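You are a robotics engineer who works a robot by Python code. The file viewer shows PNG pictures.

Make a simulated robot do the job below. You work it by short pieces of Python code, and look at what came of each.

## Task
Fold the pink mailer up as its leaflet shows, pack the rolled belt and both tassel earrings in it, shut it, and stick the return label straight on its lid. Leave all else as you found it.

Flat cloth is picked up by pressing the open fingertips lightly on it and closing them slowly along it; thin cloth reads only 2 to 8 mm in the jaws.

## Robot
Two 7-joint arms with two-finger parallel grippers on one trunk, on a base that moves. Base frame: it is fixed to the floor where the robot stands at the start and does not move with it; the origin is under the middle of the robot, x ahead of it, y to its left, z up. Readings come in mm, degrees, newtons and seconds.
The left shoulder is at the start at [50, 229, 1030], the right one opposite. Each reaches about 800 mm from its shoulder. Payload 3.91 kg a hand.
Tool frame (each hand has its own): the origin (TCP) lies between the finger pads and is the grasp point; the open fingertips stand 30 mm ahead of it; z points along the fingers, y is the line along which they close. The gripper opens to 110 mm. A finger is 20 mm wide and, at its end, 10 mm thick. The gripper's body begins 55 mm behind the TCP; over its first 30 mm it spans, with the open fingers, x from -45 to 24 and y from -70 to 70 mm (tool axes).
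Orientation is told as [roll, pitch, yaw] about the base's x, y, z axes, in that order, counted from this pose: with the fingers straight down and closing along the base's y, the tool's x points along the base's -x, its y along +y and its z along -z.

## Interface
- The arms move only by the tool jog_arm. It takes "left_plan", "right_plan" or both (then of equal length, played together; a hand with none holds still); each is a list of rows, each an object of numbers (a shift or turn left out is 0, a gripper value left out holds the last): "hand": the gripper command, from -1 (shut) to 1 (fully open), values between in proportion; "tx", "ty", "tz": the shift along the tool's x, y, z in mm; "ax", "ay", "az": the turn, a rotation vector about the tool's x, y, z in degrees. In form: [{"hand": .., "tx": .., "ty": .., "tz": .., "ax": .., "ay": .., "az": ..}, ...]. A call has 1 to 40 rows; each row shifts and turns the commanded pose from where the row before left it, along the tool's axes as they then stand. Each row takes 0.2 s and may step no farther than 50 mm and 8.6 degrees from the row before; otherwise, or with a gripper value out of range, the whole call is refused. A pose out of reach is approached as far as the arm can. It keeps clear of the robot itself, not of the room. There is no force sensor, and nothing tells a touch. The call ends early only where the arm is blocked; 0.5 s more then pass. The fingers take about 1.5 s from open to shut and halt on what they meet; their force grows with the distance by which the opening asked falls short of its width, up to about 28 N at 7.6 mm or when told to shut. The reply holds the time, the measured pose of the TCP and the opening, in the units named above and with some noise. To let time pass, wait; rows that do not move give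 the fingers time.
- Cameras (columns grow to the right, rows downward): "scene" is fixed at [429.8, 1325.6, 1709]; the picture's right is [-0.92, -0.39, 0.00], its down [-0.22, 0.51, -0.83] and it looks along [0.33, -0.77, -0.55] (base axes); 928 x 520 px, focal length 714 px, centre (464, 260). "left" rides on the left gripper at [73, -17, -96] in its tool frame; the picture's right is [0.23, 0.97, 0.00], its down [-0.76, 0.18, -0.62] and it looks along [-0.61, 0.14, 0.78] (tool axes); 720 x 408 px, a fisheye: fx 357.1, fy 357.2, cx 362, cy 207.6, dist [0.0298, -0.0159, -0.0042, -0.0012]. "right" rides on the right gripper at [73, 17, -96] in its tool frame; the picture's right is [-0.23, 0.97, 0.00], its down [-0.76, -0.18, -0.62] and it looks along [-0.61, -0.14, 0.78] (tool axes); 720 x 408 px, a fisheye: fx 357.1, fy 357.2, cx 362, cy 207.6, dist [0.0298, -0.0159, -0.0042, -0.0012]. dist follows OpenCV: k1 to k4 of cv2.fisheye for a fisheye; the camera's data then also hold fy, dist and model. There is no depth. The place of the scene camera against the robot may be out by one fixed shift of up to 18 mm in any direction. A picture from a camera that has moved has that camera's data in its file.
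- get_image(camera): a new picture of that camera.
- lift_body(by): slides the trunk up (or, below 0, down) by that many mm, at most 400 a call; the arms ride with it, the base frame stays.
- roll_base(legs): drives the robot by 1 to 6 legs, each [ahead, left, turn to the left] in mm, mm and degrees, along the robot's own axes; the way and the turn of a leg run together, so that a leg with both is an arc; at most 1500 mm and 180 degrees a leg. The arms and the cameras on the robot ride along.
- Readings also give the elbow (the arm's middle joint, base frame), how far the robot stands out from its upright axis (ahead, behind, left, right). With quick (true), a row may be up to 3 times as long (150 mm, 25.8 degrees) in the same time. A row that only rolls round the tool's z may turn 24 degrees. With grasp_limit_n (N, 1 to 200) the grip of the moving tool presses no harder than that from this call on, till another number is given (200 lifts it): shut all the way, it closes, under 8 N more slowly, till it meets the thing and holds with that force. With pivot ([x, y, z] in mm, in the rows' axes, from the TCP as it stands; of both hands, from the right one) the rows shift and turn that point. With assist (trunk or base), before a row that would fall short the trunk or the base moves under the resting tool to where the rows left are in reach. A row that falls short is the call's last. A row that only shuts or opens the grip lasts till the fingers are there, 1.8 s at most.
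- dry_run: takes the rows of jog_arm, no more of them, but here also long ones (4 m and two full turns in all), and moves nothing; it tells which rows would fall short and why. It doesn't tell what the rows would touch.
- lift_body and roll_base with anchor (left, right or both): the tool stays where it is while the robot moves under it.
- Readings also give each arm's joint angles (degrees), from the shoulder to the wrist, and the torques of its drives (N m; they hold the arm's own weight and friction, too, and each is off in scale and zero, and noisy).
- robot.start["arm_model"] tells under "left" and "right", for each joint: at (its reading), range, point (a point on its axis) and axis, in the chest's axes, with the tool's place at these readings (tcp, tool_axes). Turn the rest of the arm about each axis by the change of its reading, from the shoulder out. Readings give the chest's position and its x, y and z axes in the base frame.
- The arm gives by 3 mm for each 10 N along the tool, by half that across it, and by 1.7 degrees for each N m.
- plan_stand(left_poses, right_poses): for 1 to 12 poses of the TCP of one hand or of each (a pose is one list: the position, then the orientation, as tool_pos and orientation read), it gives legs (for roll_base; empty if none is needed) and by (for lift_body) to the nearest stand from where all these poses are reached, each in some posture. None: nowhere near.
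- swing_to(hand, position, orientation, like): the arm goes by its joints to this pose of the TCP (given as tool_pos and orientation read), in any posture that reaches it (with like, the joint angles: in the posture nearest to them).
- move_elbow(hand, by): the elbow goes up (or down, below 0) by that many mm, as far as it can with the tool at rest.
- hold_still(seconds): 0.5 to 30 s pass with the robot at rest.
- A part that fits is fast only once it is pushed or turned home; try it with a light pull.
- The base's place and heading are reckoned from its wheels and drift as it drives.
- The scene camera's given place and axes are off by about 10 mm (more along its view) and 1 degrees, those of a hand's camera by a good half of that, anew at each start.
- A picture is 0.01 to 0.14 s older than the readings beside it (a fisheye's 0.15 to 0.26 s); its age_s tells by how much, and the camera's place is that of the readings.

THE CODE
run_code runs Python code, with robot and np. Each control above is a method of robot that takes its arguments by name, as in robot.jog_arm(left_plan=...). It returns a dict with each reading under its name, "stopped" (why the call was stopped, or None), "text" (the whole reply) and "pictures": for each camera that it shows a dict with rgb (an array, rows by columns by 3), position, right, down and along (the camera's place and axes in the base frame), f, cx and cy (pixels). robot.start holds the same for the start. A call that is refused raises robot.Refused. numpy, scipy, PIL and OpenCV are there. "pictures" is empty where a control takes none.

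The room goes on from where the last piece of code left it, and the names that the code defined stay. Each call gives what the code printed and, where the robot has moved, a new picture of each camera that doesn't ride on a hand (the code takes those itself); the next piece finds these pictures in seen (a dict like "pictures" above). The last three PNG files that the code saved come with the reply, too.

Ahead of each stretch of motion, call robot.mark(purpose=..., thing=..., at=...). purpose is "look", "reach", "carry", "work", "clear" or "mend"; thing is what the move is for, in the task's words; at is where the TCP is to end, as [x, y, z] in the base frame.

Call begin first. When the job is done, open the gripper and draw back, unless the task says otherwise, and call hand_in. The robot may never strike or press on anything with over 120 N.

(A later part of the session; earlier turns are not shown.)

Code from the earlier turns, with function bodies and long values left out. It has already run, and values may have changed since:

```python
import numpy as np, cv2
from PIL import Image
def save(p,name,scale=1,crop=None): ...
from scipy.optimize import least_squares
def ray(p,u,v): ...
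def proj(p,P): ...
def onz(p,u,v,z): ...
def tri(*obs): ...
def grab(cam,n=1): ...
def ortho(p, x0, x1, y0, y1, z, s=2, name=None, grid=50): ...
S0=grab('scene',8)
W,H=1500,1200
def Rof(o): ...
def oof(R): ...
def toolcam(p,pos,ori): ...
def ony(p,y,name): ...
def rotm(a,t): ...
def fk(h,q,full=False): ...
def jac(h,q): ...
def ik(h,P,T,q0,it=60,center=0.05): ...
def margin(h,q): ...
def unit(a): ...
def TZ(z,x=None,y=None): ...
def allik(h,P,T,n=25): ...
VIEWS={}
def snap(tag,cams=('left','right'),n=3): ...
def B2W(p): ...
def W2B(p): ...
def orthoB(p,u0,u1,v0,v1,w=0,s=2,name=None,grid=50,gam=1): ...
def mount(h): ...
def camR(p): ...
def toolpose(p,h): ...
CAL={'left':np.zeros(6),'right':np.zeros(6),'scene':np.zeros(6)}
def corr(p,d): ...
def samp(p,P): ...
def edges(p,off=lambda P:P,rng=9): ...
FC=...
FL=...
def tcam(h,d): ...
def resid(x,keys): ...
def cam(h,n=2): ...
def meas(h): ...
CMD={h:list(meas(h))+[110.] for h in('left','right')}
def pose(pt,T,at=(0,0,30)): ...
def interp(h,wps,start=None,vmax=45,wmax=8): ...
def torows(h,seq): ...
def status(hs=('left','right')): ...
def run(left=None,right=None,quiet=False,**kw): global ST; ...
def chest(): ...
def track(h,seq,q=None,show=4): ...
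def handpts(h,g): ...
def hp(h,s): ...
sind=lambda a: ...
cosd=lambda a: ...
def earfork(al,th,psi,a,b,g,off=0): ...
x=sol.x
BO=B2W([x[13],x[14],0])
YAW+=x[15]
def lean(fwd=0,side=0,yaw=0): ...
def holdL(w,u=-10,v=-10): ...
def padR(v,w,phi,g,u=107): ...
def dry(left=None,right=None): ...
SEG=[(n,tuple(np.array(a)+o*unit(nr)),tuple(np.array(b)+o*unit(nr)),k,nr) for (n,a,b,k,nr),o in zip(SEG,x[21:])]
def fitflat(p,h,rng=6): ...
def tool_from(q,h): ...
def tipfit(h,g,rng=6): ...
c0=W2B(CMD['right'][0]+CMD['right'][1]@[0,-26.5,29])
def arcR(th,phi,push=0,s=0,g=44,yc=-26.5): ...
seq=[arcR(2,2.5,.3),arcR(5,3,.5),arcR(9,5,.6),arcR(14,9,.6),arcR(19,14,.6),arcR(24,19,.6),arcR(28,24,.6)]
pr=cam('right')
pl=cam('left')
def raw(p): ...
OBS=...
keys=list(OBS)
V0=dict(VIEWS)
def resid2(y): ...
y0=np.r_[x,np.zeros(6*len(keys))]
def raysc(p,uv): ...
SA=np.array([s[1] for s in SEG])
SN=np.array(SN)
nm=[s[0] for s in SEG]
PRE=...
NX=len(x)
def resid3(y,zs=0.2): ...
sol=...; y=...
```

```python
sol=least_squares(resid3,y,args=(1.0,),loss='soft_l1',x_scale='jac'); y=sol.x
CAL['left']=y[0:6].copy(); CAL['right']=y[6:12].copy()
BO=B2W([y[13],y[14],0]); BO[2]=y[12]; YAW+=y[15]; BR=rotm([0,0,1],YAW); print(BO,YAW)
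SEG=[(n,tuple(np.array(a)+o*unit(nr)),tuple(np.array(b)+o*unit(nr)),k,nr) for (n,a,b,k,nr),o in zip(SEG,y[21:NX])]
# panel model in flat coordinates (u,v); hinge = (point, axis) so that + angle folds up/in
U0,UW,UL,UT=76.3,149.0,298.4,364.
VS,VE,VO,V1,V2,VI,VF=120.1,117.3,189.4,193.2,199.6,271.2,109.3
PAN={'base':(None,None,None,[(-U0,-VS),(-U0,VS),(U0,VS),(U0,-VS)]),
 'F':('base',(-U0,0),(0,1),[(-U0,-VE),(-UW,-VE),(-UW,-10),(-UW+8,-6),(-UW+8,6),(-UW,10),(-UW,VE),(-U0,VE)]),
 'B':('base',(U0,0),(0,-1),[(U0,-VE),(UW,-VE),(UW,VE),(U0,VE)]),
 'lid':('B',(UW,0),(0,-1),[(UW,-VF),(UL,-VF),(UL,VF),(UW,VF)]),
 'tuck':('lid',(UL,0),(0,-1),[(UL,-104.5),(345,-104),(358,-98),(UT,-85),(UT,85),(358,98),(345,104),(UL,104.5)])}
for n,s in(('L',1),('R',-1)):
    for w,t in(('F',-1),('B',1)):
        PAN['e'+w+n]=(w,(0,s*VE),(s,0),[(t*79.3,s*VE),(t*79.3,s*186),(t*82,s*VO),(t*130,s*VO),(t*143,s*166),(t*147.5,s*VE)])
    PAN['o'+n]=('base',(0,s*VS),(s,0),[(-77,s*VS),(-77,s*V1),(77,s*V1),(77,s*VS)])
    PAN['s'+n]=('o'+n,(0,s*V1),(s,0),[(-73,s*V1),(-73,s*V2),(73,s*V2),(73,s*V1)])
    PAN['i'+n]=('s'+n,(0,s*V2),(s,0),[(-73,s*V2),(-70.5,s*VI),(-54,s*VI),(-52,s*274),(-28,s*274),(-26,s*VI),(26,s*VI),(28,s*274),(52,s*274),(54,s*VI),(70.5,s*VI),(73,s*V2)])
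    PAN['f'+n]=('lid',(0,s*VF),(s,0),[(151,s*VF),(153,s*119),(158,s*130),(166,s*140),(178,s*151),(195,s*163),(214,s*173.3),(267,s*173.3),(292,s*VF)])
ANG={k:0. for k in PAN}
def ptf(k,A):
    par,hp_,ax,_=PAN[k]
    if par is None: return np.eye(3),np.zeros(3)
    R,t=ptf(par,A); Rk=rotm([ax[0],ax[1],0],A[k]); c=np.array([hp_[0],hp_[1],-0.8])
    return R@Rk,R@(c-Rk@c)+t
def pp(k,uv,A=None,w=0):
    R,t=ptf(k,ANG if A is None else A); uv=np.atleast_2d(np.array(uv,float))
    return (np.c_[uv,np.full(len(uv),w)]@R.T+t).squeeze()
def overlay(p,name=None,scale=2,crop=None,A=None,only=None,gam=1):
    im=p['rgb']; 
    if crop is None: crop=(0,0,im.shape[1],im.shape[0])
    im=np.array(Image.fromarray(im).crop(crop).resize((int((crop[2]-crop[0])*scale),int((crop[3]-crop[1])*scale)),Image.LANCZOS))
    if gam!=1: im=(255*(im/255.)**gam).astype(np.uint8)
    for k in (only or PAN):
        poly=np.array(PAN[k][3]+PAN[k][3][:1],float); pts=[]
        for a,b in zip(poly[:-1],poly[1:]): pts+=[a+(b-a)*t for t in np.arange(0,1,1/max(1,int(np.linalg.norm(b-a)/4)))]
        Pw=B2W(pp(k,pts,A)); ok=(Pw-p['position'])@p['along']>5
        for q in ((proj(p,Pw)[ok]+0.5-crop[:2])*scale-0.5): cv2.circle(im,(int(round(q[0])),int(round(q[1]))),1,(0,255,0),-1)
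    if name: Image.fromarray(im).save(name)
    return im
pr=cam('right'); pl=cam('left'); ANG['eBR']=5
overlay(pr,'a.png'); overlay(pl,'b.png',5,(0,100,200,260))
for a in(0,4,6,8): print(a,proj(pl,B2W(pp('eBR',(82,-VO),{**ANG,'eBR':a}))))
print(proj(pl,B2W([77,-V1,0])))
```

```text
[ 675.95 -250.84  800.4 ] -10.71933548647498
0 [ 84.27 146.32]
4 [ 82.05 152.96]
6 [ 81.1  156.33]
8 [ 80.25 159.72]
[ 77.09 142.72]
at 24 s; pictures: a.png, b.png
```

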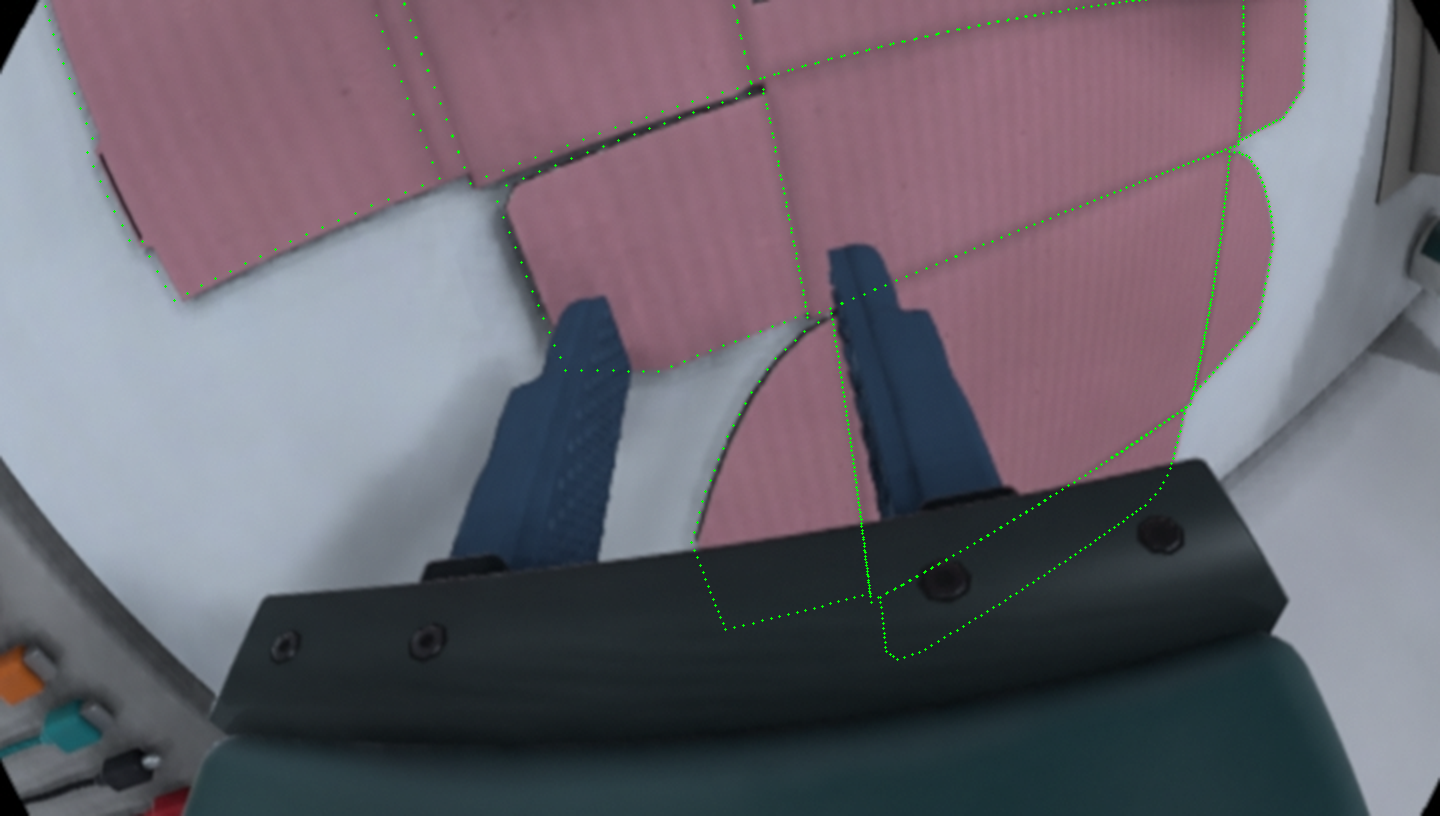

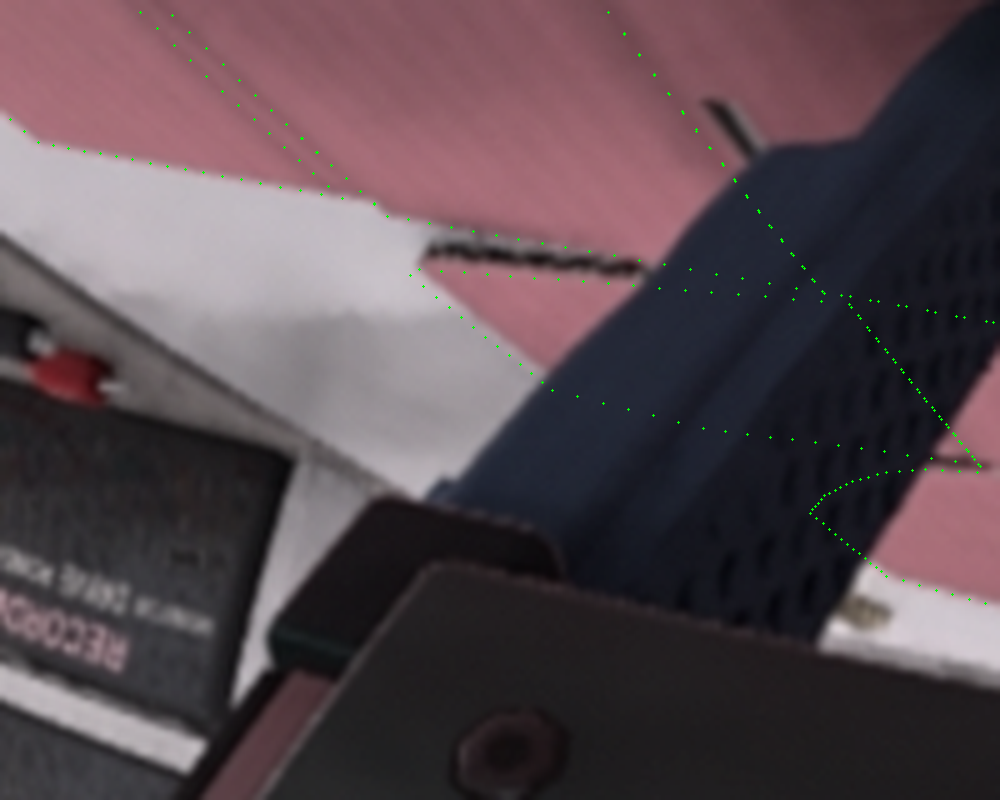

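```python
robot.mark(purpose='mend',thing='pink mailer: back right ear, to lift the back wall',at=[float(v) for v in pose([107,-150,40],lean(0,35))[0]])
def edgeR(th,phi,push,s,g=44,u=107):
    Lr=72.1-push
    return (*pose([u,-VE-Lr*cosd(th),-1.8+Lr*sind(th)],lean(0,phi),(0,-g/2,30-s)),g)
seq=interp('right',[padR(-195,14,12,44.1)+(3,),padR(-194,0,8,44.1)+(2,),padR(-191,-0.6,8,44.1)+(1,),padR(-187.5,-0.4,8,44.1)+(1,)])
seq+=[edgeR(*k,g=44.1) for k in[(7,9,2,3.3),(11,12,2.3,3.3),(16,17,2.3,3.3),(21,23,2.3,3.3),(26,29,2,4.5),(30,35,1.5,7),(33,41,1,11)]]
r=run(right=seq,grasp_limit_n=200)
pr=cam('right'); pl=cam('left'); ANG['eBR']=34
overlay(pr,'a.png'); overlay(pl,'b.png',5,(0,100,200,260))
```

```text
TEXT: ["right joints allow a turn about the tool's z of: [160.0, -180.0]"]
t 27.5
right tip [ 107.67 -152.55   41.69] dev [ 0.58  0.55 -1.36] rot [-0.09 -0.22 -0.  ] open 44.1 q [ 59.  25. -43.  51.  89. -85.  12.] tq [15.5, 1.23, 4.01, 4.37, 0.92, 0.2, 0.04]
at 27 s; pictures: scene, a.png, b.png
```

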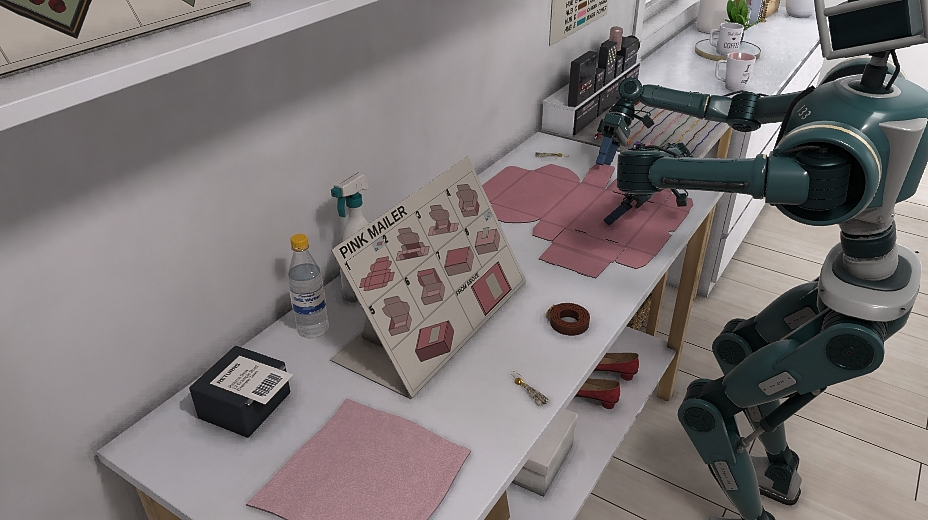

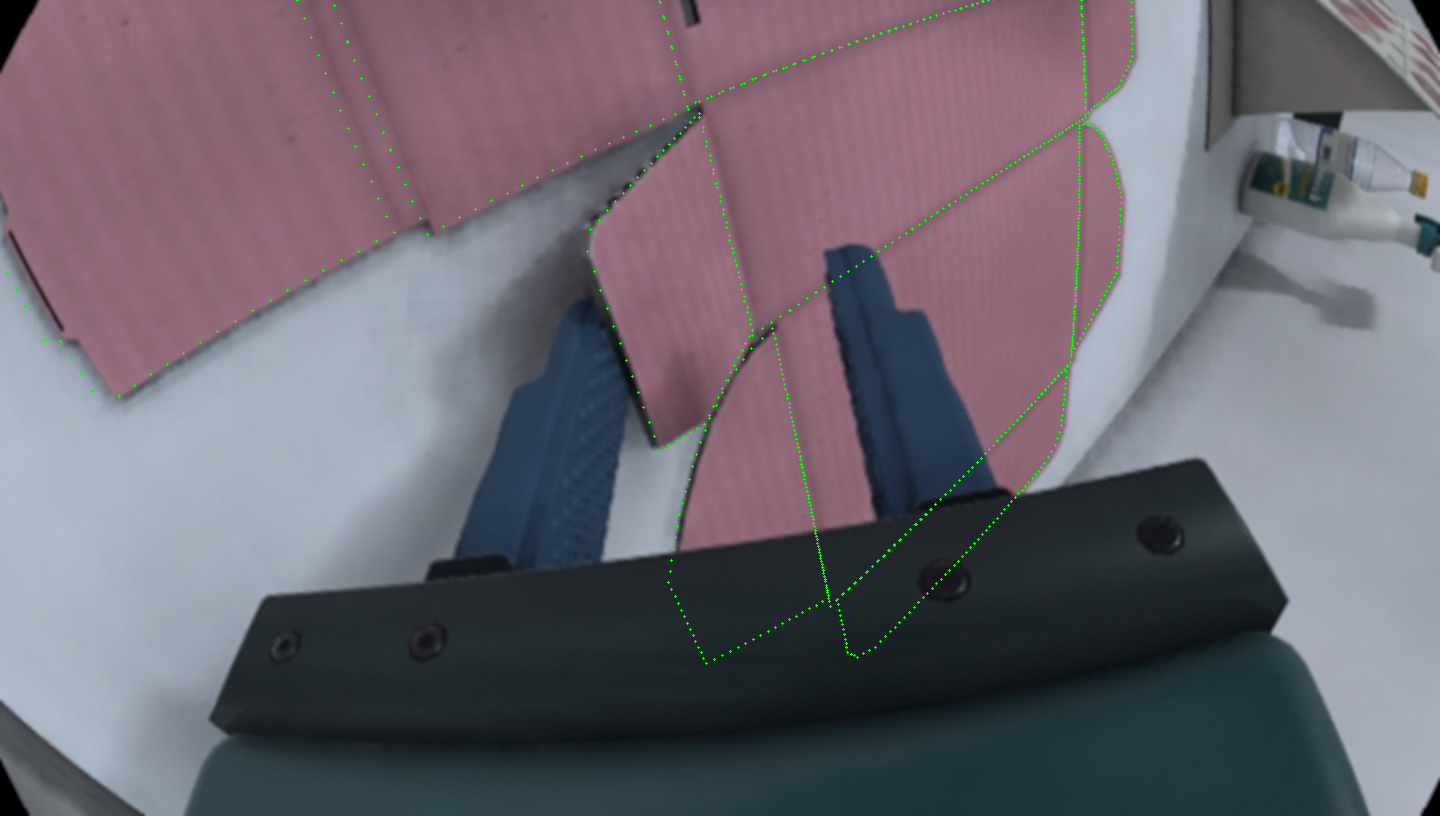

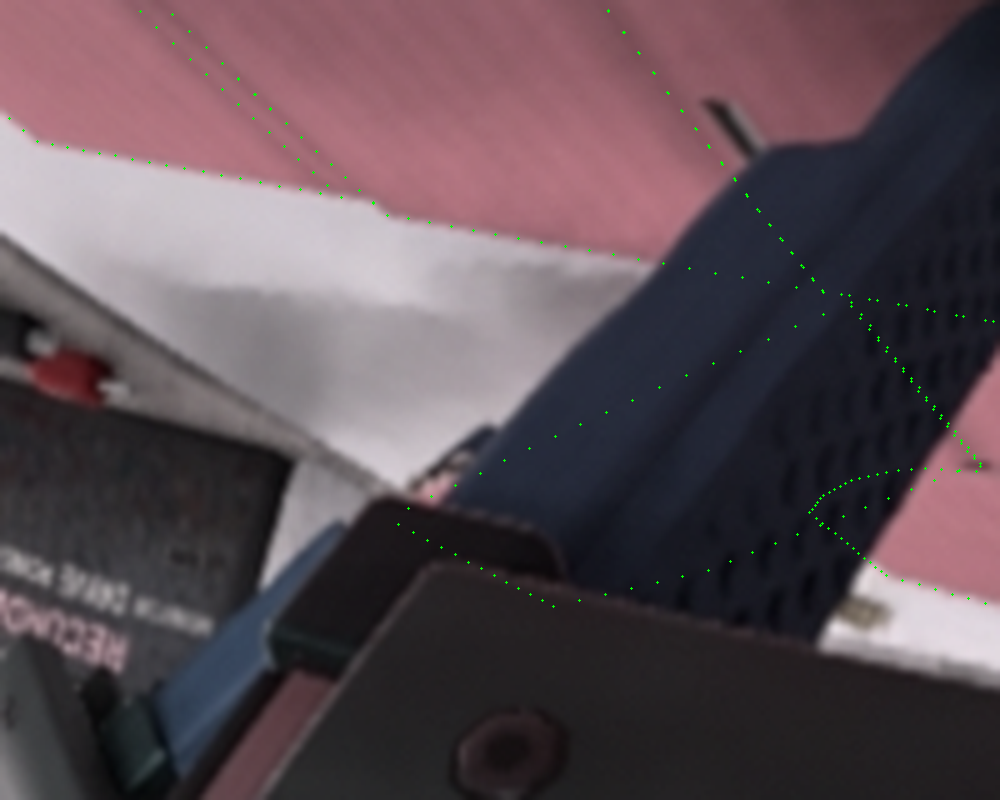

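```python
def earfork(al,th,psi,a,b,g,off=0):
    e1=np.array([cosd(al),0,sind(al)]); n=np.array([-sind(al),0,cosd(al)]); vh=np.array([0,1.,0])
    d=-vh*cosd(th)+n*sind(th); m=n*cosd(th)+vh*sind(th)
    T=TZ(-d*cosd(psi)-e1*sind(psi),y=m)
    return (*pose(np.array([U0,-VE,-0.8])+d*a+e1*b+m*off,T),g)
wp=[edgeR(35,48,0,18,g=40)]+[earfork(0,th,0,a,31,g,g/2-1) for th,a,g in[(36,44,32),(37,34,23),(37,27,14),(37,24,6)]]+[earfork(0,37,0,24,31,5,1)]
wp+=[earfork(*k,5) for k in[(4,37,2,24,31),(15,36,8,24,31),(30,32,18,24,30),(45,25,27,23,29),(60,16,34,22,28)]]
seq=interp('right',wp,wmax=7); print(len(seq))
robot.mark(purpose='work',thing='pink mailer: fold up the back wall',at=[float(v) for v in seq[-1][0]])
if dry(right=seq):
    r=run(right=seq); status(['left'])
    pr=cam('right'); pl=cam('left'); ANG['eBR']=18; ANG['B']=60
    overlay(pr,'a.png'); overlay(pl,'b.png')
```

```text
17
every row is in reach
TEXT: ["right joints allow a turn about the tool's z of: [220.0, -120.0]"]
t 31.7
right tip [  88.76 -140.37   24.63] dev [ 2.93 -2.06 -1.95] rot [ 0.2   0.23 -2.04] open 13.6 q [ 54.  23. -35.  46.  94. -88. -52.] tq [16.11, -1.46, 2.65, 6.58, 1.53, -1.4, -0.71]
left tip [  0.35 -10.99   6.34] dev [ 0.22 -1.08  7.16] rot [-0.07 -0.77  0.76] open 110.1 q [  82.   11. -108.  100.   41.  -78.  103.] tq [3.87, -0.76, 1.95, 0.86, 0.99, 1.08, -0.11]
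at 32 s; pictures: scene, a.png, b.png
```

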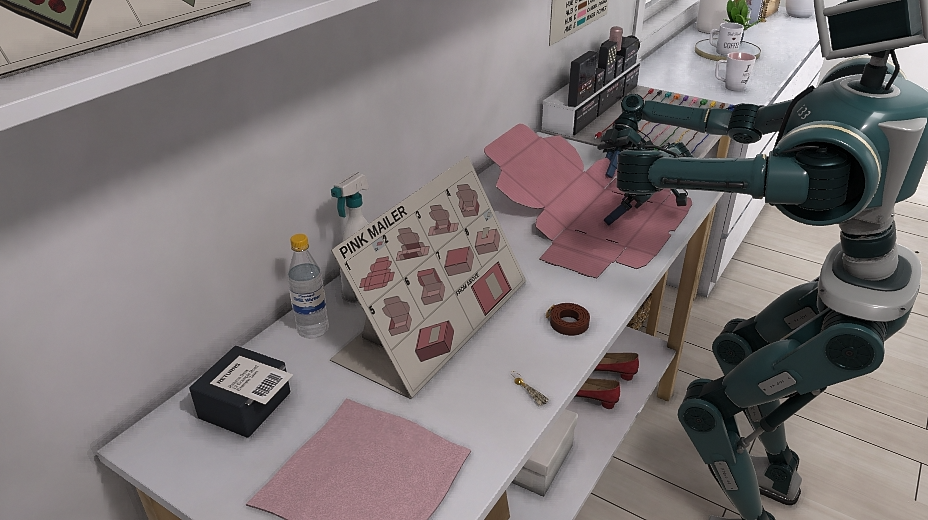

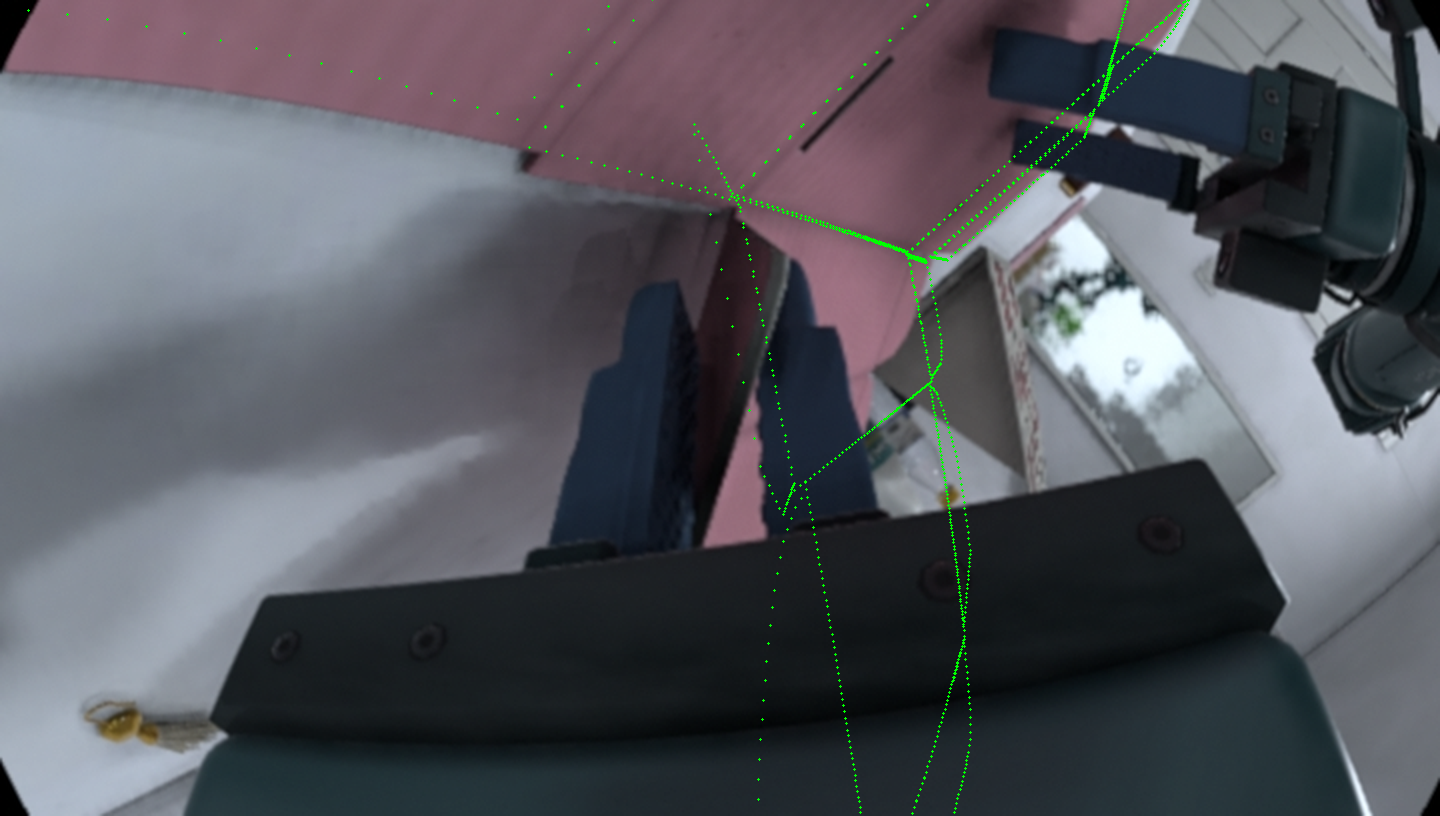

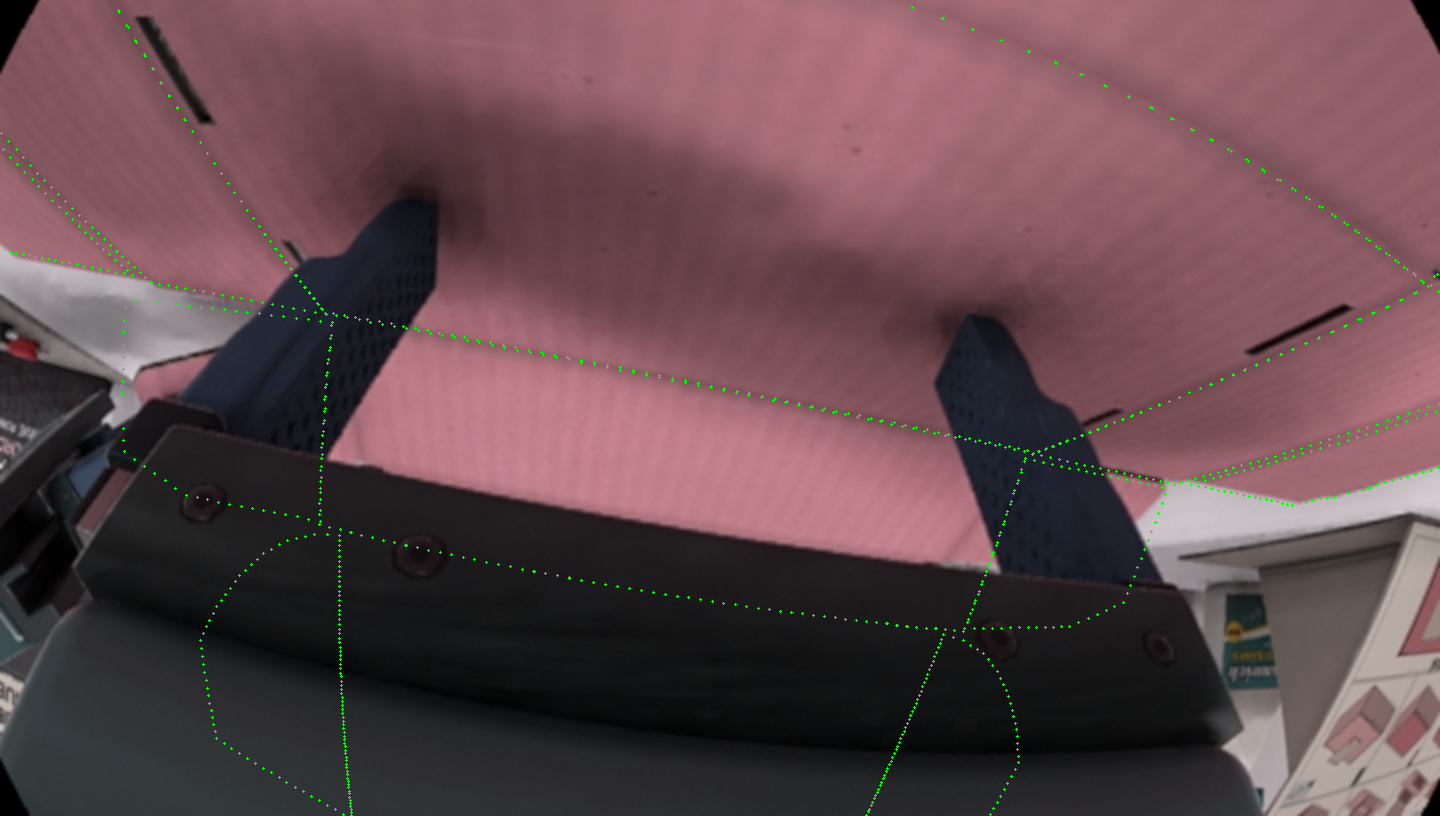

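```python
wp=[earfork(44,28,28,26,30,16),earfork(34,30,22,42,32,30,3),earfork(27,28,14,70,40,48,14),earfork(22,20,6,100,65,75,32)]
seq=interp('right',wp,wmax=7); print(len(seq),[hp('right',s)[:,2].min().round() for s in seq])
robot.mark(purpose='mend',thing='pink mailer: new hold behind the back wall',at=[float(v) for v in seq[-1][0]])
if dry(right=seq):
    r=run(right=seq); status(['left'])
    pr=cam('right'); pl=cam('left'); ANG['eBR']=20; ANG['B']=20
    overlay(pr,'a.png'); overlay(pl,'b.png')
```

```text
9 [np.float64(14.0), np.float64(14.0), np.float64(13.0), np.float64(15.0), np.float64(16.0), np.float64(22.0), np.float64(28.0), np.float64(34.0), np.float64(39.0)]
every row is in reach
TEXT: ["right joints allow a turn about the tool's z of: [200.0, -140.0]"]
t 34.0
right tip [ 112.13 -198.42   82.93] dev [-0.37  1.91 -0.18] rot [-0.07 -0.1   0.02] open 75.1 q [ 60.  25. -29.  29. 106. -95. -28.] tq [15.71, 2.91, 2.56, 4.62, 1.02, -0.03, 0.03]
left tip [  2.42 -11.44   7.41] dev [ 2.26 -1.47  8.21] rot [-0.03 -0.84  0.52] open 110.1 q [  82.   11. -108.  100.   41.  -78.  102.] tq [4.05, -0.43, 1.83, 0.77, 1.19, 0.9, -0.07]
at 34 s; pictures: scene, a.png, b.png
```

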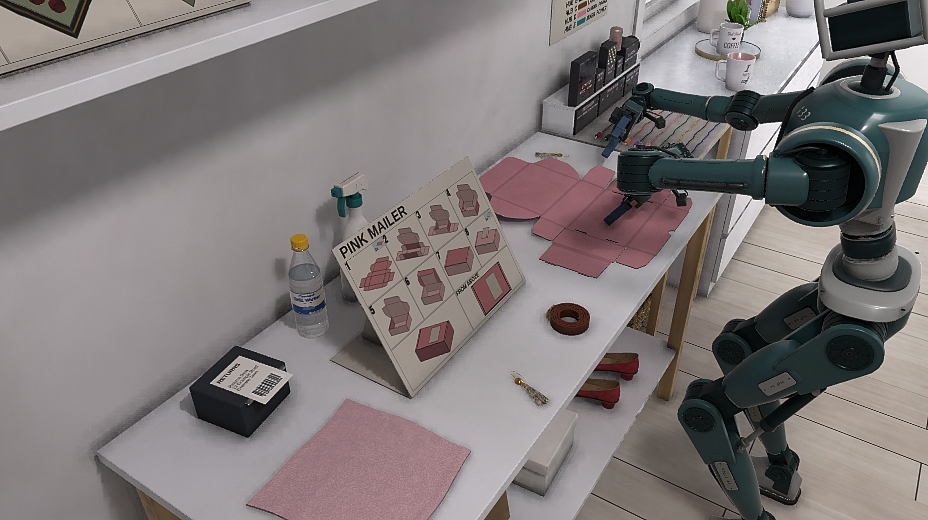

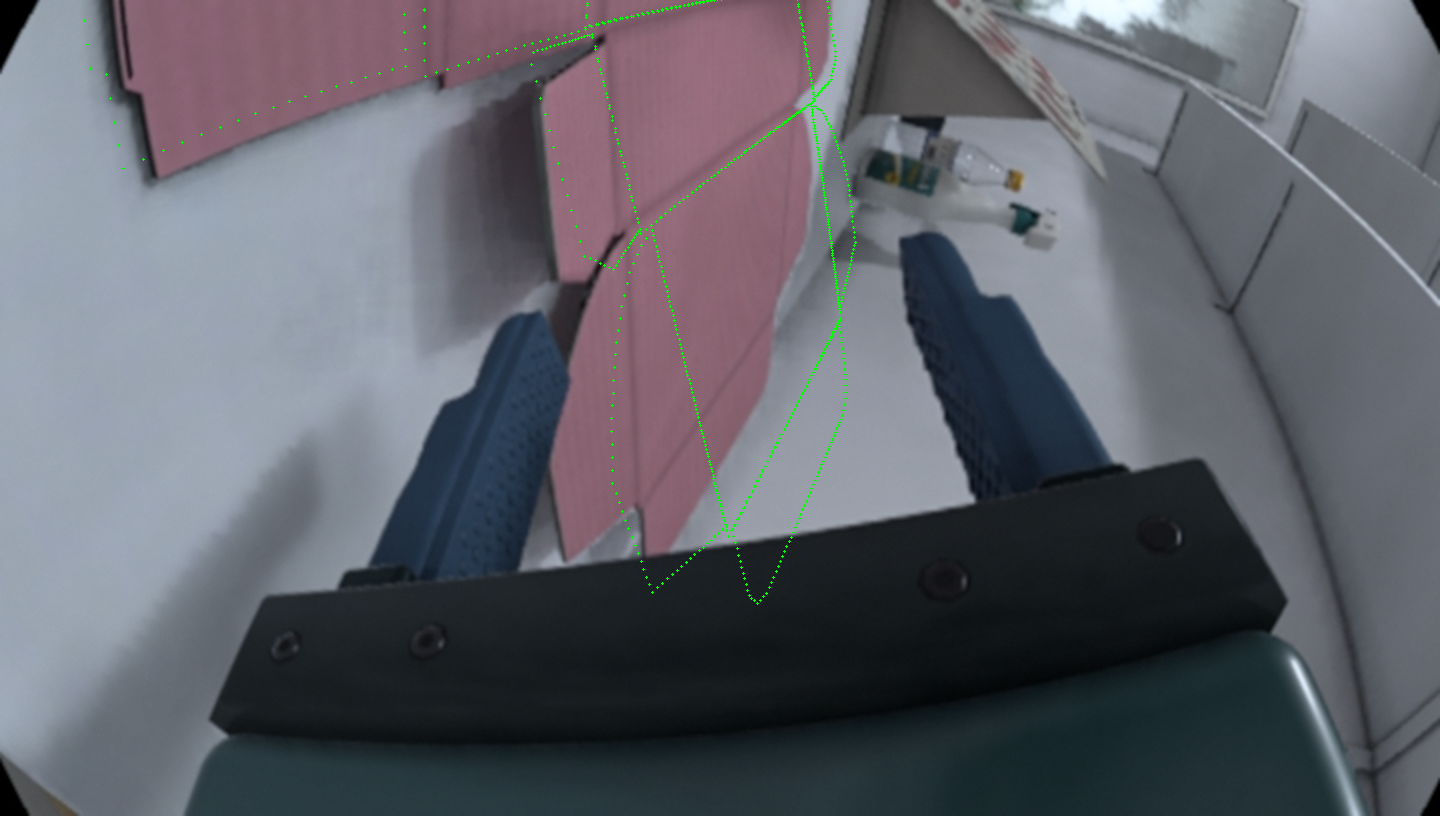

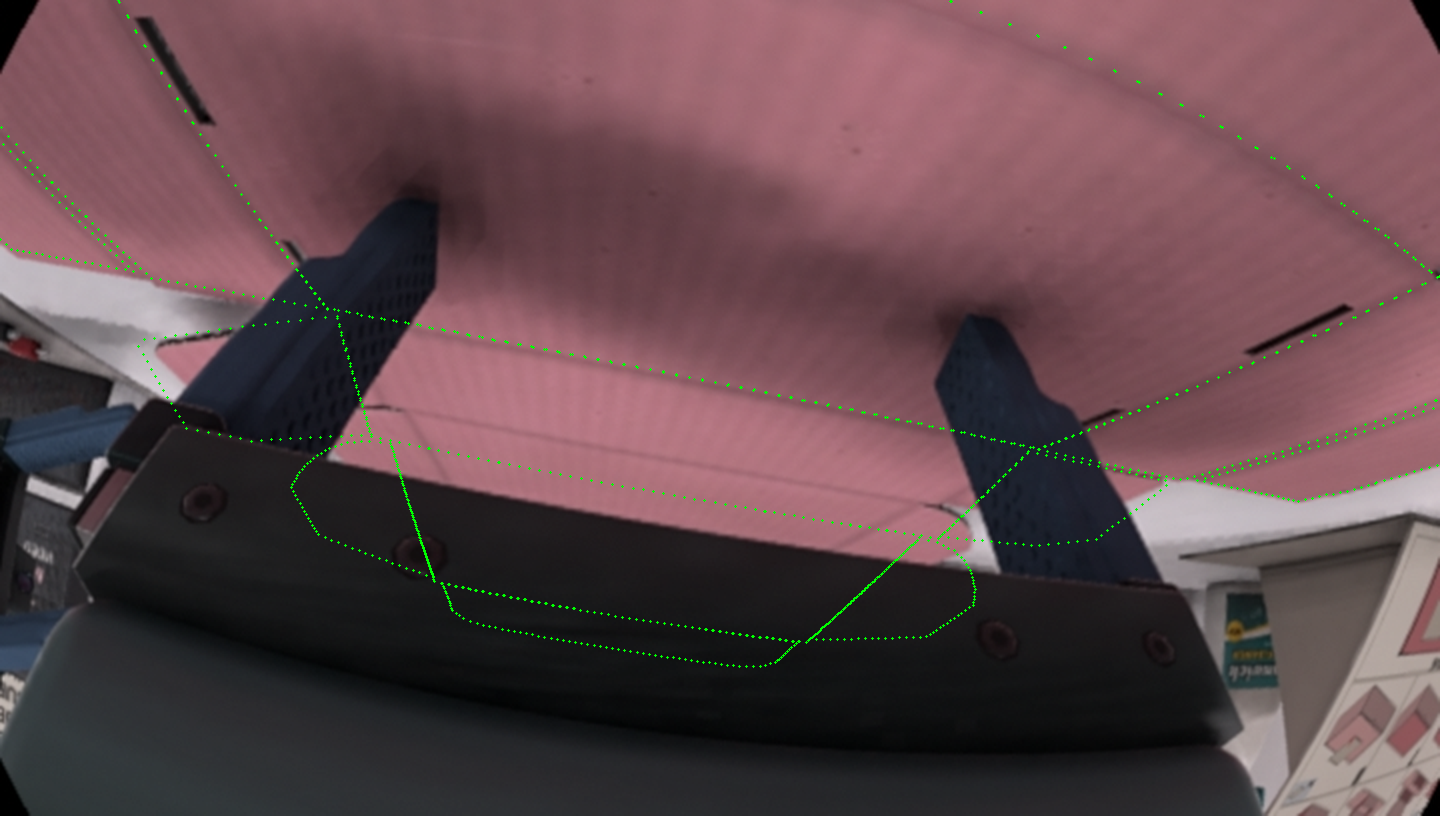

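```python
# scene calibration from blank points picked in the 5x crop (470,135)
def c5(a,b): return ((a+.5)/5+470-.5,(b+.5)/5+135-.5)
SP=[((40,113.5),c5(555,481)),((-40,113.5),c5(708,530)),((40,-113.5),c5(743,290)),((-40,-113.5),c5(890,331)),((70.5,VI),c5(346,616)),((-70.5,VI),c5(630,713)),
    ((-70.5,-VI),c5(1048,228)),((70.5,-VI),c5(803,166)),((U0,VE),c5(474,465)),((-U0,VE),c5(782,562)),((U0,-VE),c5(682,267)),((-U0,-VE),c5(965,346)),((UL,-VF),c5(304,179)),((267,-173.3),c5(410,145)),((-UW,VE),c5(926,605)),((-UW,-VE),c5(1095,385))]
S3=[(B2W([u,v,0]),uv) for (u,v),uv in SP]
def fs(d): 
    p=corr(S0,d); return np.r_[np.concatenate([(proj(p,P)-uv)/0.6 for P,uv in S3]),d[:3]/12,d[3:]/1]
s=least_squares(fs,np.zeros(6),loss='soft_l1',x_scale=[10,10,10,1,1,1]); CAL['scene']=s.x; print(s.x,s.fun)
def scn(n=3): return corr(grab('scene',n),CAL['scene'])
ps=scn()
def fitang(obs,free,box=False,A=None,sv=(1.0,0.15),quiet=False):
    "obs: list of (picture, panel, (u,v), (px,py)); returns fitted angles"
    A=dict(ANG if A is None else A); pics=[]
    for o in obs:
        if not any(o[0] is q for q in pics): pics.append(o[0])
    nf=len(free)
    def f(z):
        B=dict(A); B.update(zip(free,z[:nf])); bx=z[nf:nf+3]; res=[]; cs=[corr(p,z[nf+3+6*i:nf+9+6*i]) for i,p in enumerate(pics)]
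        for p,k,uv,px in obs:
            q=cs[[p is t for t in pics].index(True)]; P=rotm([0,0,1],bx[2])@pp(k,uv[:2],B,uv[2] if len(uv)>2 else 0)+[bx[0],bx[1],0]
            res+=list((proj(q,B2W(P))-px)/1.0)
        e=z[nf+3:].reshape(-1,6)
        return np.r_[res,bx/(np.array([30,30,10]) if box else np.array([.3,.3,.1])),(e[:,:3]/sv[0]).ravel(),(e[:,3:]/sv[1]).ravel(),(z[:nf]-[A[k] for k in free])/100]
    s=least_squares(f,np.r_[[A[k] for k in free],np.zeros(3+6*len(pics))],loss='soft_l1',x_scale='jac')
    sd=np.sqrt(np.diag(np.linalg.inv(s.jac.T@s.jac)))
    if not quiet: print({k:(round(float(a),1),round(float(d),1)) for k,a,d in zip(free,s.x,sd)},'box',s.x[nf:nf+3],sd[nf:nf+3],'\nres',s.fun[:2*len(obs)].round(1))
    return dict(zip(free,map(float,s.x[:nf]))),s.x[nf:nf+3]
def px(a,b,s=2,o=(0,0)): return np.array([(a+.5)/s-.5+o[0],(b+.5)/s-.5+o[1]])
obs=[(pr,'B',(UW,-VF),px(624,232)),(pr,'lid',(UL,-VF),px(638,508)),(pr,'fR',(267,-173.3),px(566,560)),(pr,'iR',(70.5,-VI),px(157,178)),(pr,'oR',(77,-V1),px(442,90)),(pr,'B',(79,-VE),px(603,40)),
     (pr,'eBR',(82,-VO),px(542,90)),(pr,'eBR',(130,-VO),px(557,282)),(pr,'B',(UW,VF),px(800,108)),(pl,'B',(UW,-VF),px(402,410)),(pl,'B',(UW,VF),px(925,506)),(pl,'eBR',(82,-VO),px(157,349)),(pl,'base',(-24,113.5),px(1252,353)),(pl,'base',(-24,-113.5),px(207,123))]
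a,bx=fitang(obs,['B','lid','eBR','oR'],True); ANG.update(a)
overlay(ps,'a.png',5,(470,100,740,290))
```

```text
[ 2.53 -2.4  10.02 -0.38  0.33  0.62] [ 0.11  0.47  0.62  0.1  -0.21  0.61 -0.86  0.29 -0.6   0.14 -0.23  0.01
  0.1  -0.4   0.08 -0.68  3.29 -0.08 -0.99 -1.85 -0.22  1.44 -2.41  0.5
  0.84 -1.2  -0.12  0.24  0.83 -0.71  0.67  0.28  0.21 -0.2   0.84 -0.38
  0.33  0.62]
{'B': (8.1, 0.6), 'lid': (-2.4, 0.9), 'eBR': (17.8, 0.6), 'oR': (0.1, 0.8)} box [0.27 2.27 0.63] [1.31 1.7  0.22] 
res [ 0.9 -2.5 -0.1  1.2 -0.2  0.  -0.7  0.8  1.5 -2.1 -0.1  0.5 -1.8  4.1
  0.7 -2.  -3.2 -2.1  1.4  0.6 -0.2 -0.4 -3.1  0.6 -0.4  0.2  1.1 -0.9]
at 34 s; pictures: a.png
```

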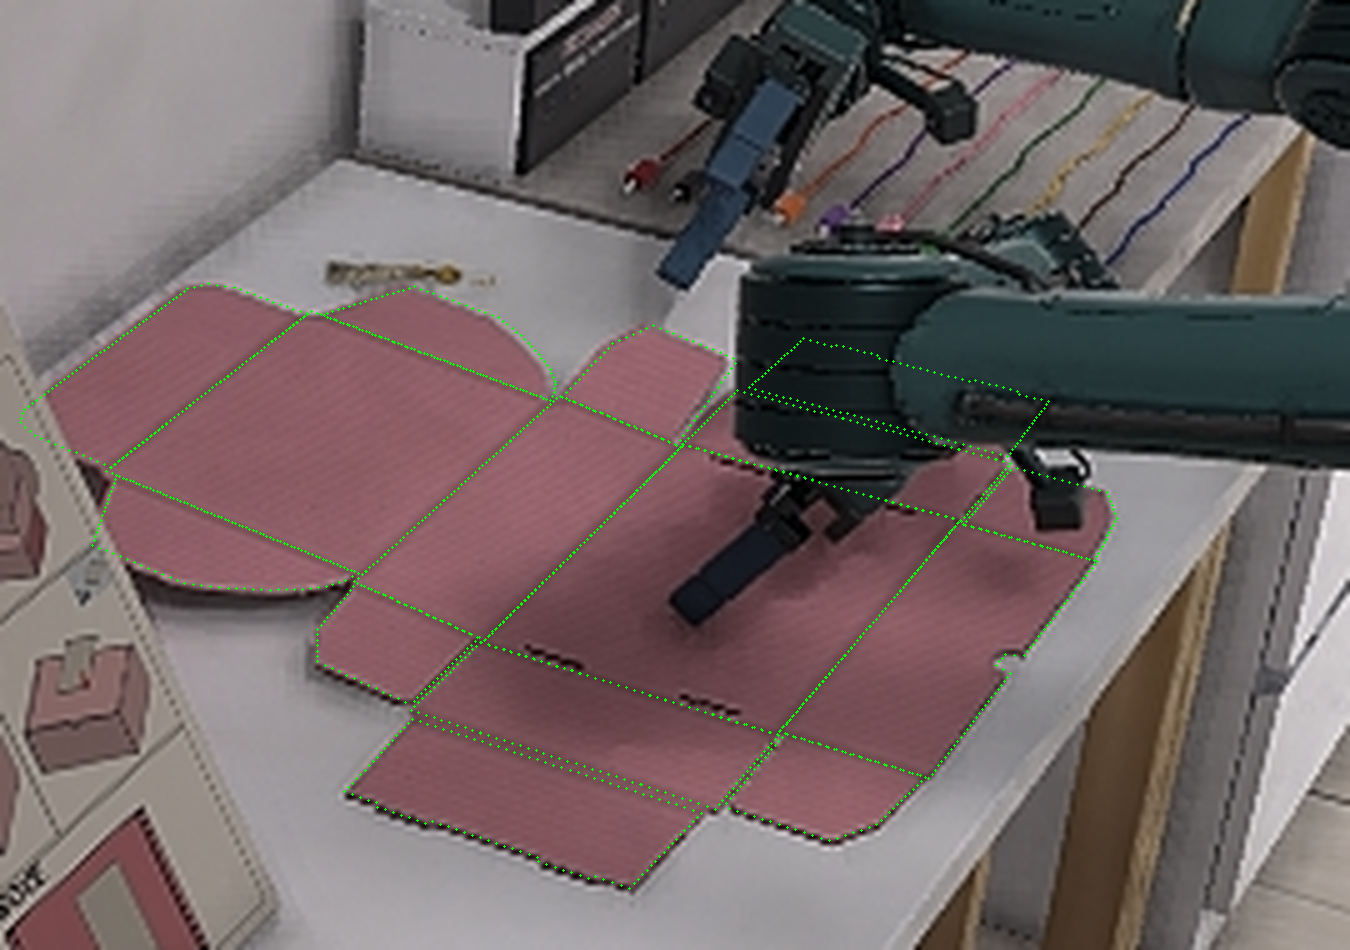

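```python
def boxpts(x0,x1,y0,y1,z0,z1,d=8):
    g=[np.linspace(a,b,max(2,int(abs(b-a)/d)+1)) for a,b in((x0,x1),(y0,y1),(z0,z1))]
    X=np.stack(np.meshgrid(*g,indexing='ij'),-1); m=np.zeros(X.shape[:3],bool); m[[0,-1]]=m[:,[0,-1]]=m[:,:,[0,-1]]=True
    return X[m]
def handparts(h,g):
    s=1 if h=='right' else -1; D={}
    for n,sy in(('f-',-1),('f+',1)):
        D[n]=np.vstack([boxpts(-10,10,sy*g/2,sy*(g/2+10),0,30,5),boxpts(-10,10,sy*g/2,sy*(g/2+15),-55,0,6)])
    D['body']=np.vstack([boxpts(-24,24,-70,70,-85,-55),boxpts(-28,28,-45,45,-120,-85),boxpts(-48,-24,-25,25,-118,-60)])
    D['cam']=np.vstack([boxpts(64,100,s*19-18,s*19+18,-125,-88),boxpts(30,80,s*10-10,s*10+10,-140,-120)])
    D['wrist']=np.array([(45*cosd(a),45*sind(a),z) for a in range(0,360,15) for z in range(-230,-115,12)])
    return D
from matplotlib.path import Path as MPath
def pdist(k,Pb,A):
    R,t=ptf(k,A); q=(Pb-t)@R; poly=np.array(PAN[k][3],float); a=poly; b=np.roll(poly,-1,0); ab=b-a
    tt=np.clip(((q[:,None,:2]-a)*ab).sum(-1)/(ab**2).sum(-1),0,1); d=np.linalg.norm(q[:,None,:2]-a-tt[...,None]*ab,axis=-1).min(1)
    d[MPath(poly).contains_points(q[:,:2])]=0
    return np.hypot(d,q[:,2]+0.9).min()-0.9
def clear(h,s,A=None,thr=8,skip=()):
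    A=ANG if A is None else {**ANG,**A}; out=[]
    for n,pts in handparts(h,s[2]).items():
        Pb=W2B(s[0]+pts@s[1].T)
        if Pb[:,2].min()+2<thr: out.append(f'{n}/table {Pb[:,2].min()+2:.0f}')
        for k in PAN:
            if k in skip: continue
            d=pdist(k,Pb,A)
            if d<thr: out.append(f'{n}/{k} {d:.0f}')
    return out
from scipy.spatial import cKDTree
def hh(sl_,sr_):
    a=sl_[0]+np.vstack(list(handparts('left',sl_[2]).values()))@sl_[1].T; b=sr_[0]+np.vstack(list(handparts('right',sr_[2]).values()))@sr_[1].T
    return round(cKDTree(a).query(b)[0].min())
def spat(al,chi,psi,a,b,g,h=0,roll=None):
    e1=np.array([cosd(al),0,sind(al)]); n=np.array([-sind(al),0,cosd(al)])
    R=earfork(al if roll is None else roll,chi,psi,0,0,g)[1]
    return (B2W(np.array([U0,-VE-a,-0.9])+e1*b+n*(h-0.9))-R@[0,-g/2,30],R,g)
def spat0(a,b,w,chi=13,psi=-30,g=110):
    R=earfork(3,chi,psi,0,0,g)[1]; return (B2W([U0+b,-VE-a,w])-R@[0,-g/2,30],R,g)
W=[(spat0(90,95,25,16,-18,100),8),(spat0(72,105,11,13,-28),8),(spat0(55,113,9.6),8),(spat0(24,124,9.8),8),(spat(16,9,-26,22,122,110),14),(spat(30,4,-14,22,116,95),26),(spat(45,0,2,22,110,70),40),(spat(60,0,17,22,102,48),54),(spat(75,0,29,21,94,34),69),(spat(86,0,35,20,80,30),80),
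   (spat(88,0,35,17,62,30),83),(spat(88,0,36,14,47,26),83),(spat(89,0,36,14,47,4),88),(spat(103,-2,36,14,47,4),102),(spat(116,-3,37,14,47,4),114)]
for s,al in W: print(al,clear('right',s,{'B':al,'lid':-2 if al<10 else (8 if al<81 else 0),'eBR':18 if al<85 else 0,'fR':0 if al<10 or al>81 else 10}),hh(CMD['left'],s))
print(clear('left',CMD['left'],{'B':116,'lid':4},25))
track('right',[s for s,a in W],show=1)
```

```text
Traceback (most recent call last):
  File "code27", line 14, in <module>
    from matplotlib.path import Path as MPath
ModuleNotFoundError: No module named 'matplotlib'
at 34 s; pictures: none, as the robot has not moved
```

```python
def inpoly(poly,q):
    a=poly; b=np.roll(poly,-1,0); X=q[:,0:1]; Y=q[:,1:2]
    c=((a[:,1]>Y)!=(b[:,1]>Y))&(X<(b[:,0]-a[:,0])*(Y-a[:,1])/(b[:,1]-a[:,1]+1e-12)+a[:,0]); return c.sum(1)%2==1
def pdist(k,Pb,A):
    R,t=ptf(k,A); q=(Pb-t)@R; poly=np.array(PAN[k][3],float); a=poly; b=np.roll(poly,-1,0); ab=b-a
    tt=np.clip(((q[:,None,:2]-a)*ab).sum(-1)/(ab**2).sum(-1),0,1); d=np.linalg.norm(q[:,None,:2]-a-tt[...,None]*ab,axis=-1).min(1)
    d[inpoly(poly,q)]=0
    return np.hypot(d,q[:,2]+0.9).min()-0.9
def clear(h,s,A=None,thr=8,skip=()):
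    A=ANG if A is None else {**ANG,**A}; out=[]
    for n,pts in handparts(h,s[2]).items():
        Pb=W2B(s[0]+pts@s[1].T)
        if Pb[:,2].min()+2<thr: out.append(f'{n}/table {Pb[:,2].min()+2:.0f}')
        for k in PAN:
            if k in skip: continue
            d=pdist(k,Pb,A)
            if d<thr: out.append(f'{n}/{k} {d:.0f}')
    return ', '.join(out)
from scipy.spatial import cKDTree
def hh(sl_,sr_):
    a=sl_[0]+np.vstack(list(handparts('left',sl_[2]).values()))@sl_[1].T; b=sr_[0]+np.vstack(list(handparts('right',sr_[2]).values()))@sr_[1].T
    return round(cKDTree(a).query(b)[0].min())
def spat(al,chi,psi,a,b,g,h=0,roll=None):
    e1=np.array([cosd(al),0,sind(al)]); n=np.array([-sind(al),0,cosd(al)])
    R=earfork(al if roll is None else roll,chi,psi,0,0,g)[1]
    return (B2W(np.array([U0,-VE-a,-0.9])+e1*b+n*(h-0.9))-R@[0,-g/2,30],R,g)
def spat0(a,b,w,chi=13,psi=-30,g=110):
    R=earfork(3,chi,psi,0,0,g)[1]; return (B2W([U0+b,-VE-a,w])-R@[0,-g/2,30],R,g)
W=[(spat0(90,95,25,16,-18,100),8),(spat0(72,105,11,13,-28),8),(spat0(55,113,9.6),8),(spat0(24,124,9.8),8),(spat(16,9,-26,22,122,110),14),(spat(30,4,-14,22,116,95),26),(spat(45,0,2,22,110,70),40),(spat(60,0,17,22,102,48),54),(spat(75,0,29,21,94,34),69),(spat(86,0,35,20,80,30),80),
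   (spat(88,0,35,17,62,30),83),(spat(88,0,36,14,47,26),83),(spat(89,0,36,14,47,4),88),(spat(103,-2,36,14,47,4),102),(spat(116,-3,37,14,47,4),114)]
for s,al in W: print(al,clear('right',s,{'B':al,'lid':-2 if al<10 else (8 if al<81 else 0),'eBR':18 if al<85 else 0,'fR':0 if al<10 or al>81 else 10}),hh(CMD['left'],s))
print(clear('left',CMD['left'],{'B':116,'lid':4},25))
track('right',[s for s,a in W],show=1)
```

```text
8  197
8 f-/table 2 159
8 f-/table 0, body/table 8 141
8 f-/table 0, f-/fR -1, body/table 8 122
14 f-/fR 6 122
26 f-/fR 2 152
40 f-/fR 0 141
54 f-/fR -1 122
69 f-/fR -1 107
80 f-/eBR 2, f-/fR -1 89
83 f-/eBR -1, f-/fR 8, body/fR 7 80
83 f-/B 7, f-/eBR -1, body/fR 2 74
88 f-/B 7, f-/eBR -1, f+/eBR 3, body/fR 4 90
102 f-/B 7, f-/eBR -1, f+/eBR 2, body/fR 2 78
114 f-/B 7, f-/eBR -1, f+/eBR 3, body/fR 3 69
f-/table -5, f-/base -1, f+/table -5, f+/base -1
0 [ 56.  17.  -1.  27.  87. -84. -13.] err 0.0 marg 25
1 [ 44.  12.   7.  43.  84. -75.  -7.] err 0.0 marg 35
2 [ 44.  10.   7.  45.  82. -71.  -6.] err 0.0 marg 33
3 [ 46.   7.   7.  42.  80. -69.  -7.] err 0.0 marg 30
4 [ 44.   6.  12.  42.  85. -75. -21.] err 0.0 marg 29
5 [ 58.   9.  21.  17.  79. -92. -45.] err 0.0 marg 15
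6 [  68.   12.   16.    2.   73. -103.  -66.] err 25.1 marg 0
7 [  63.   10.    9.   20.   68. -108.  -71.] err 14.3 marg 7
8 [  56.   17.  -17.   43.   87. -102.  -71.] err 0.0 marg 13
9 [ 50.  27. -29.  62.  94. -91. -72.] err 0.0 marg 24
10 [ 48.  28. -31.  64.  95. -87. -74.] err 0.0 marg 28
11 [ 47.  27. -32.  62.  94. -86. -75.] err 0.0 marg 29
12 [ 49.  25. -31.  59.  93. -86. -78.] err 0.0 marg 29
13 [ 41.  30. -29.  72.  91. -79. -85.] err 0.0 marg 36
14 [ 34.  33. -27.  82.  89. -70. -92.] err 0.0 marg 45
at 34 s; pictures: none, as the robot has not moved
```

```python
seq=interp('right',[spat0(88,92,28,17,-16,100),spat0(74,103,12,13,-27)+(2,),spat0(58,111,9.6)+(2,)],wmax=7)
robot.mark(purpose='reach',thing='pink mailer: under the back wall and lid',at=[float(v) for v in spat0(24,124,9.8)[0]])
if dry(right=seq):
    r=run(right=seq)
    pr=cam('right'); overlay(pr,'a.png')
```

```text
every row is in reach
TEXT: ["right joints allow a turn about the tool's z of: [190.0, -160.0]"]
t 35.8
right tip [ 183.1  -161.52   63.7 ] dev [-1.3   1.35  0.58] rot [0.11 0.14 0.18] open 109.1 q [ 44.  22. -22.  46. 111. -60.  -7.] tq [13.88, 1.19, 2.1, 4.27, 0.5, 0.16, -0.1]
at 36 s; pictures: scene, a.png
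```

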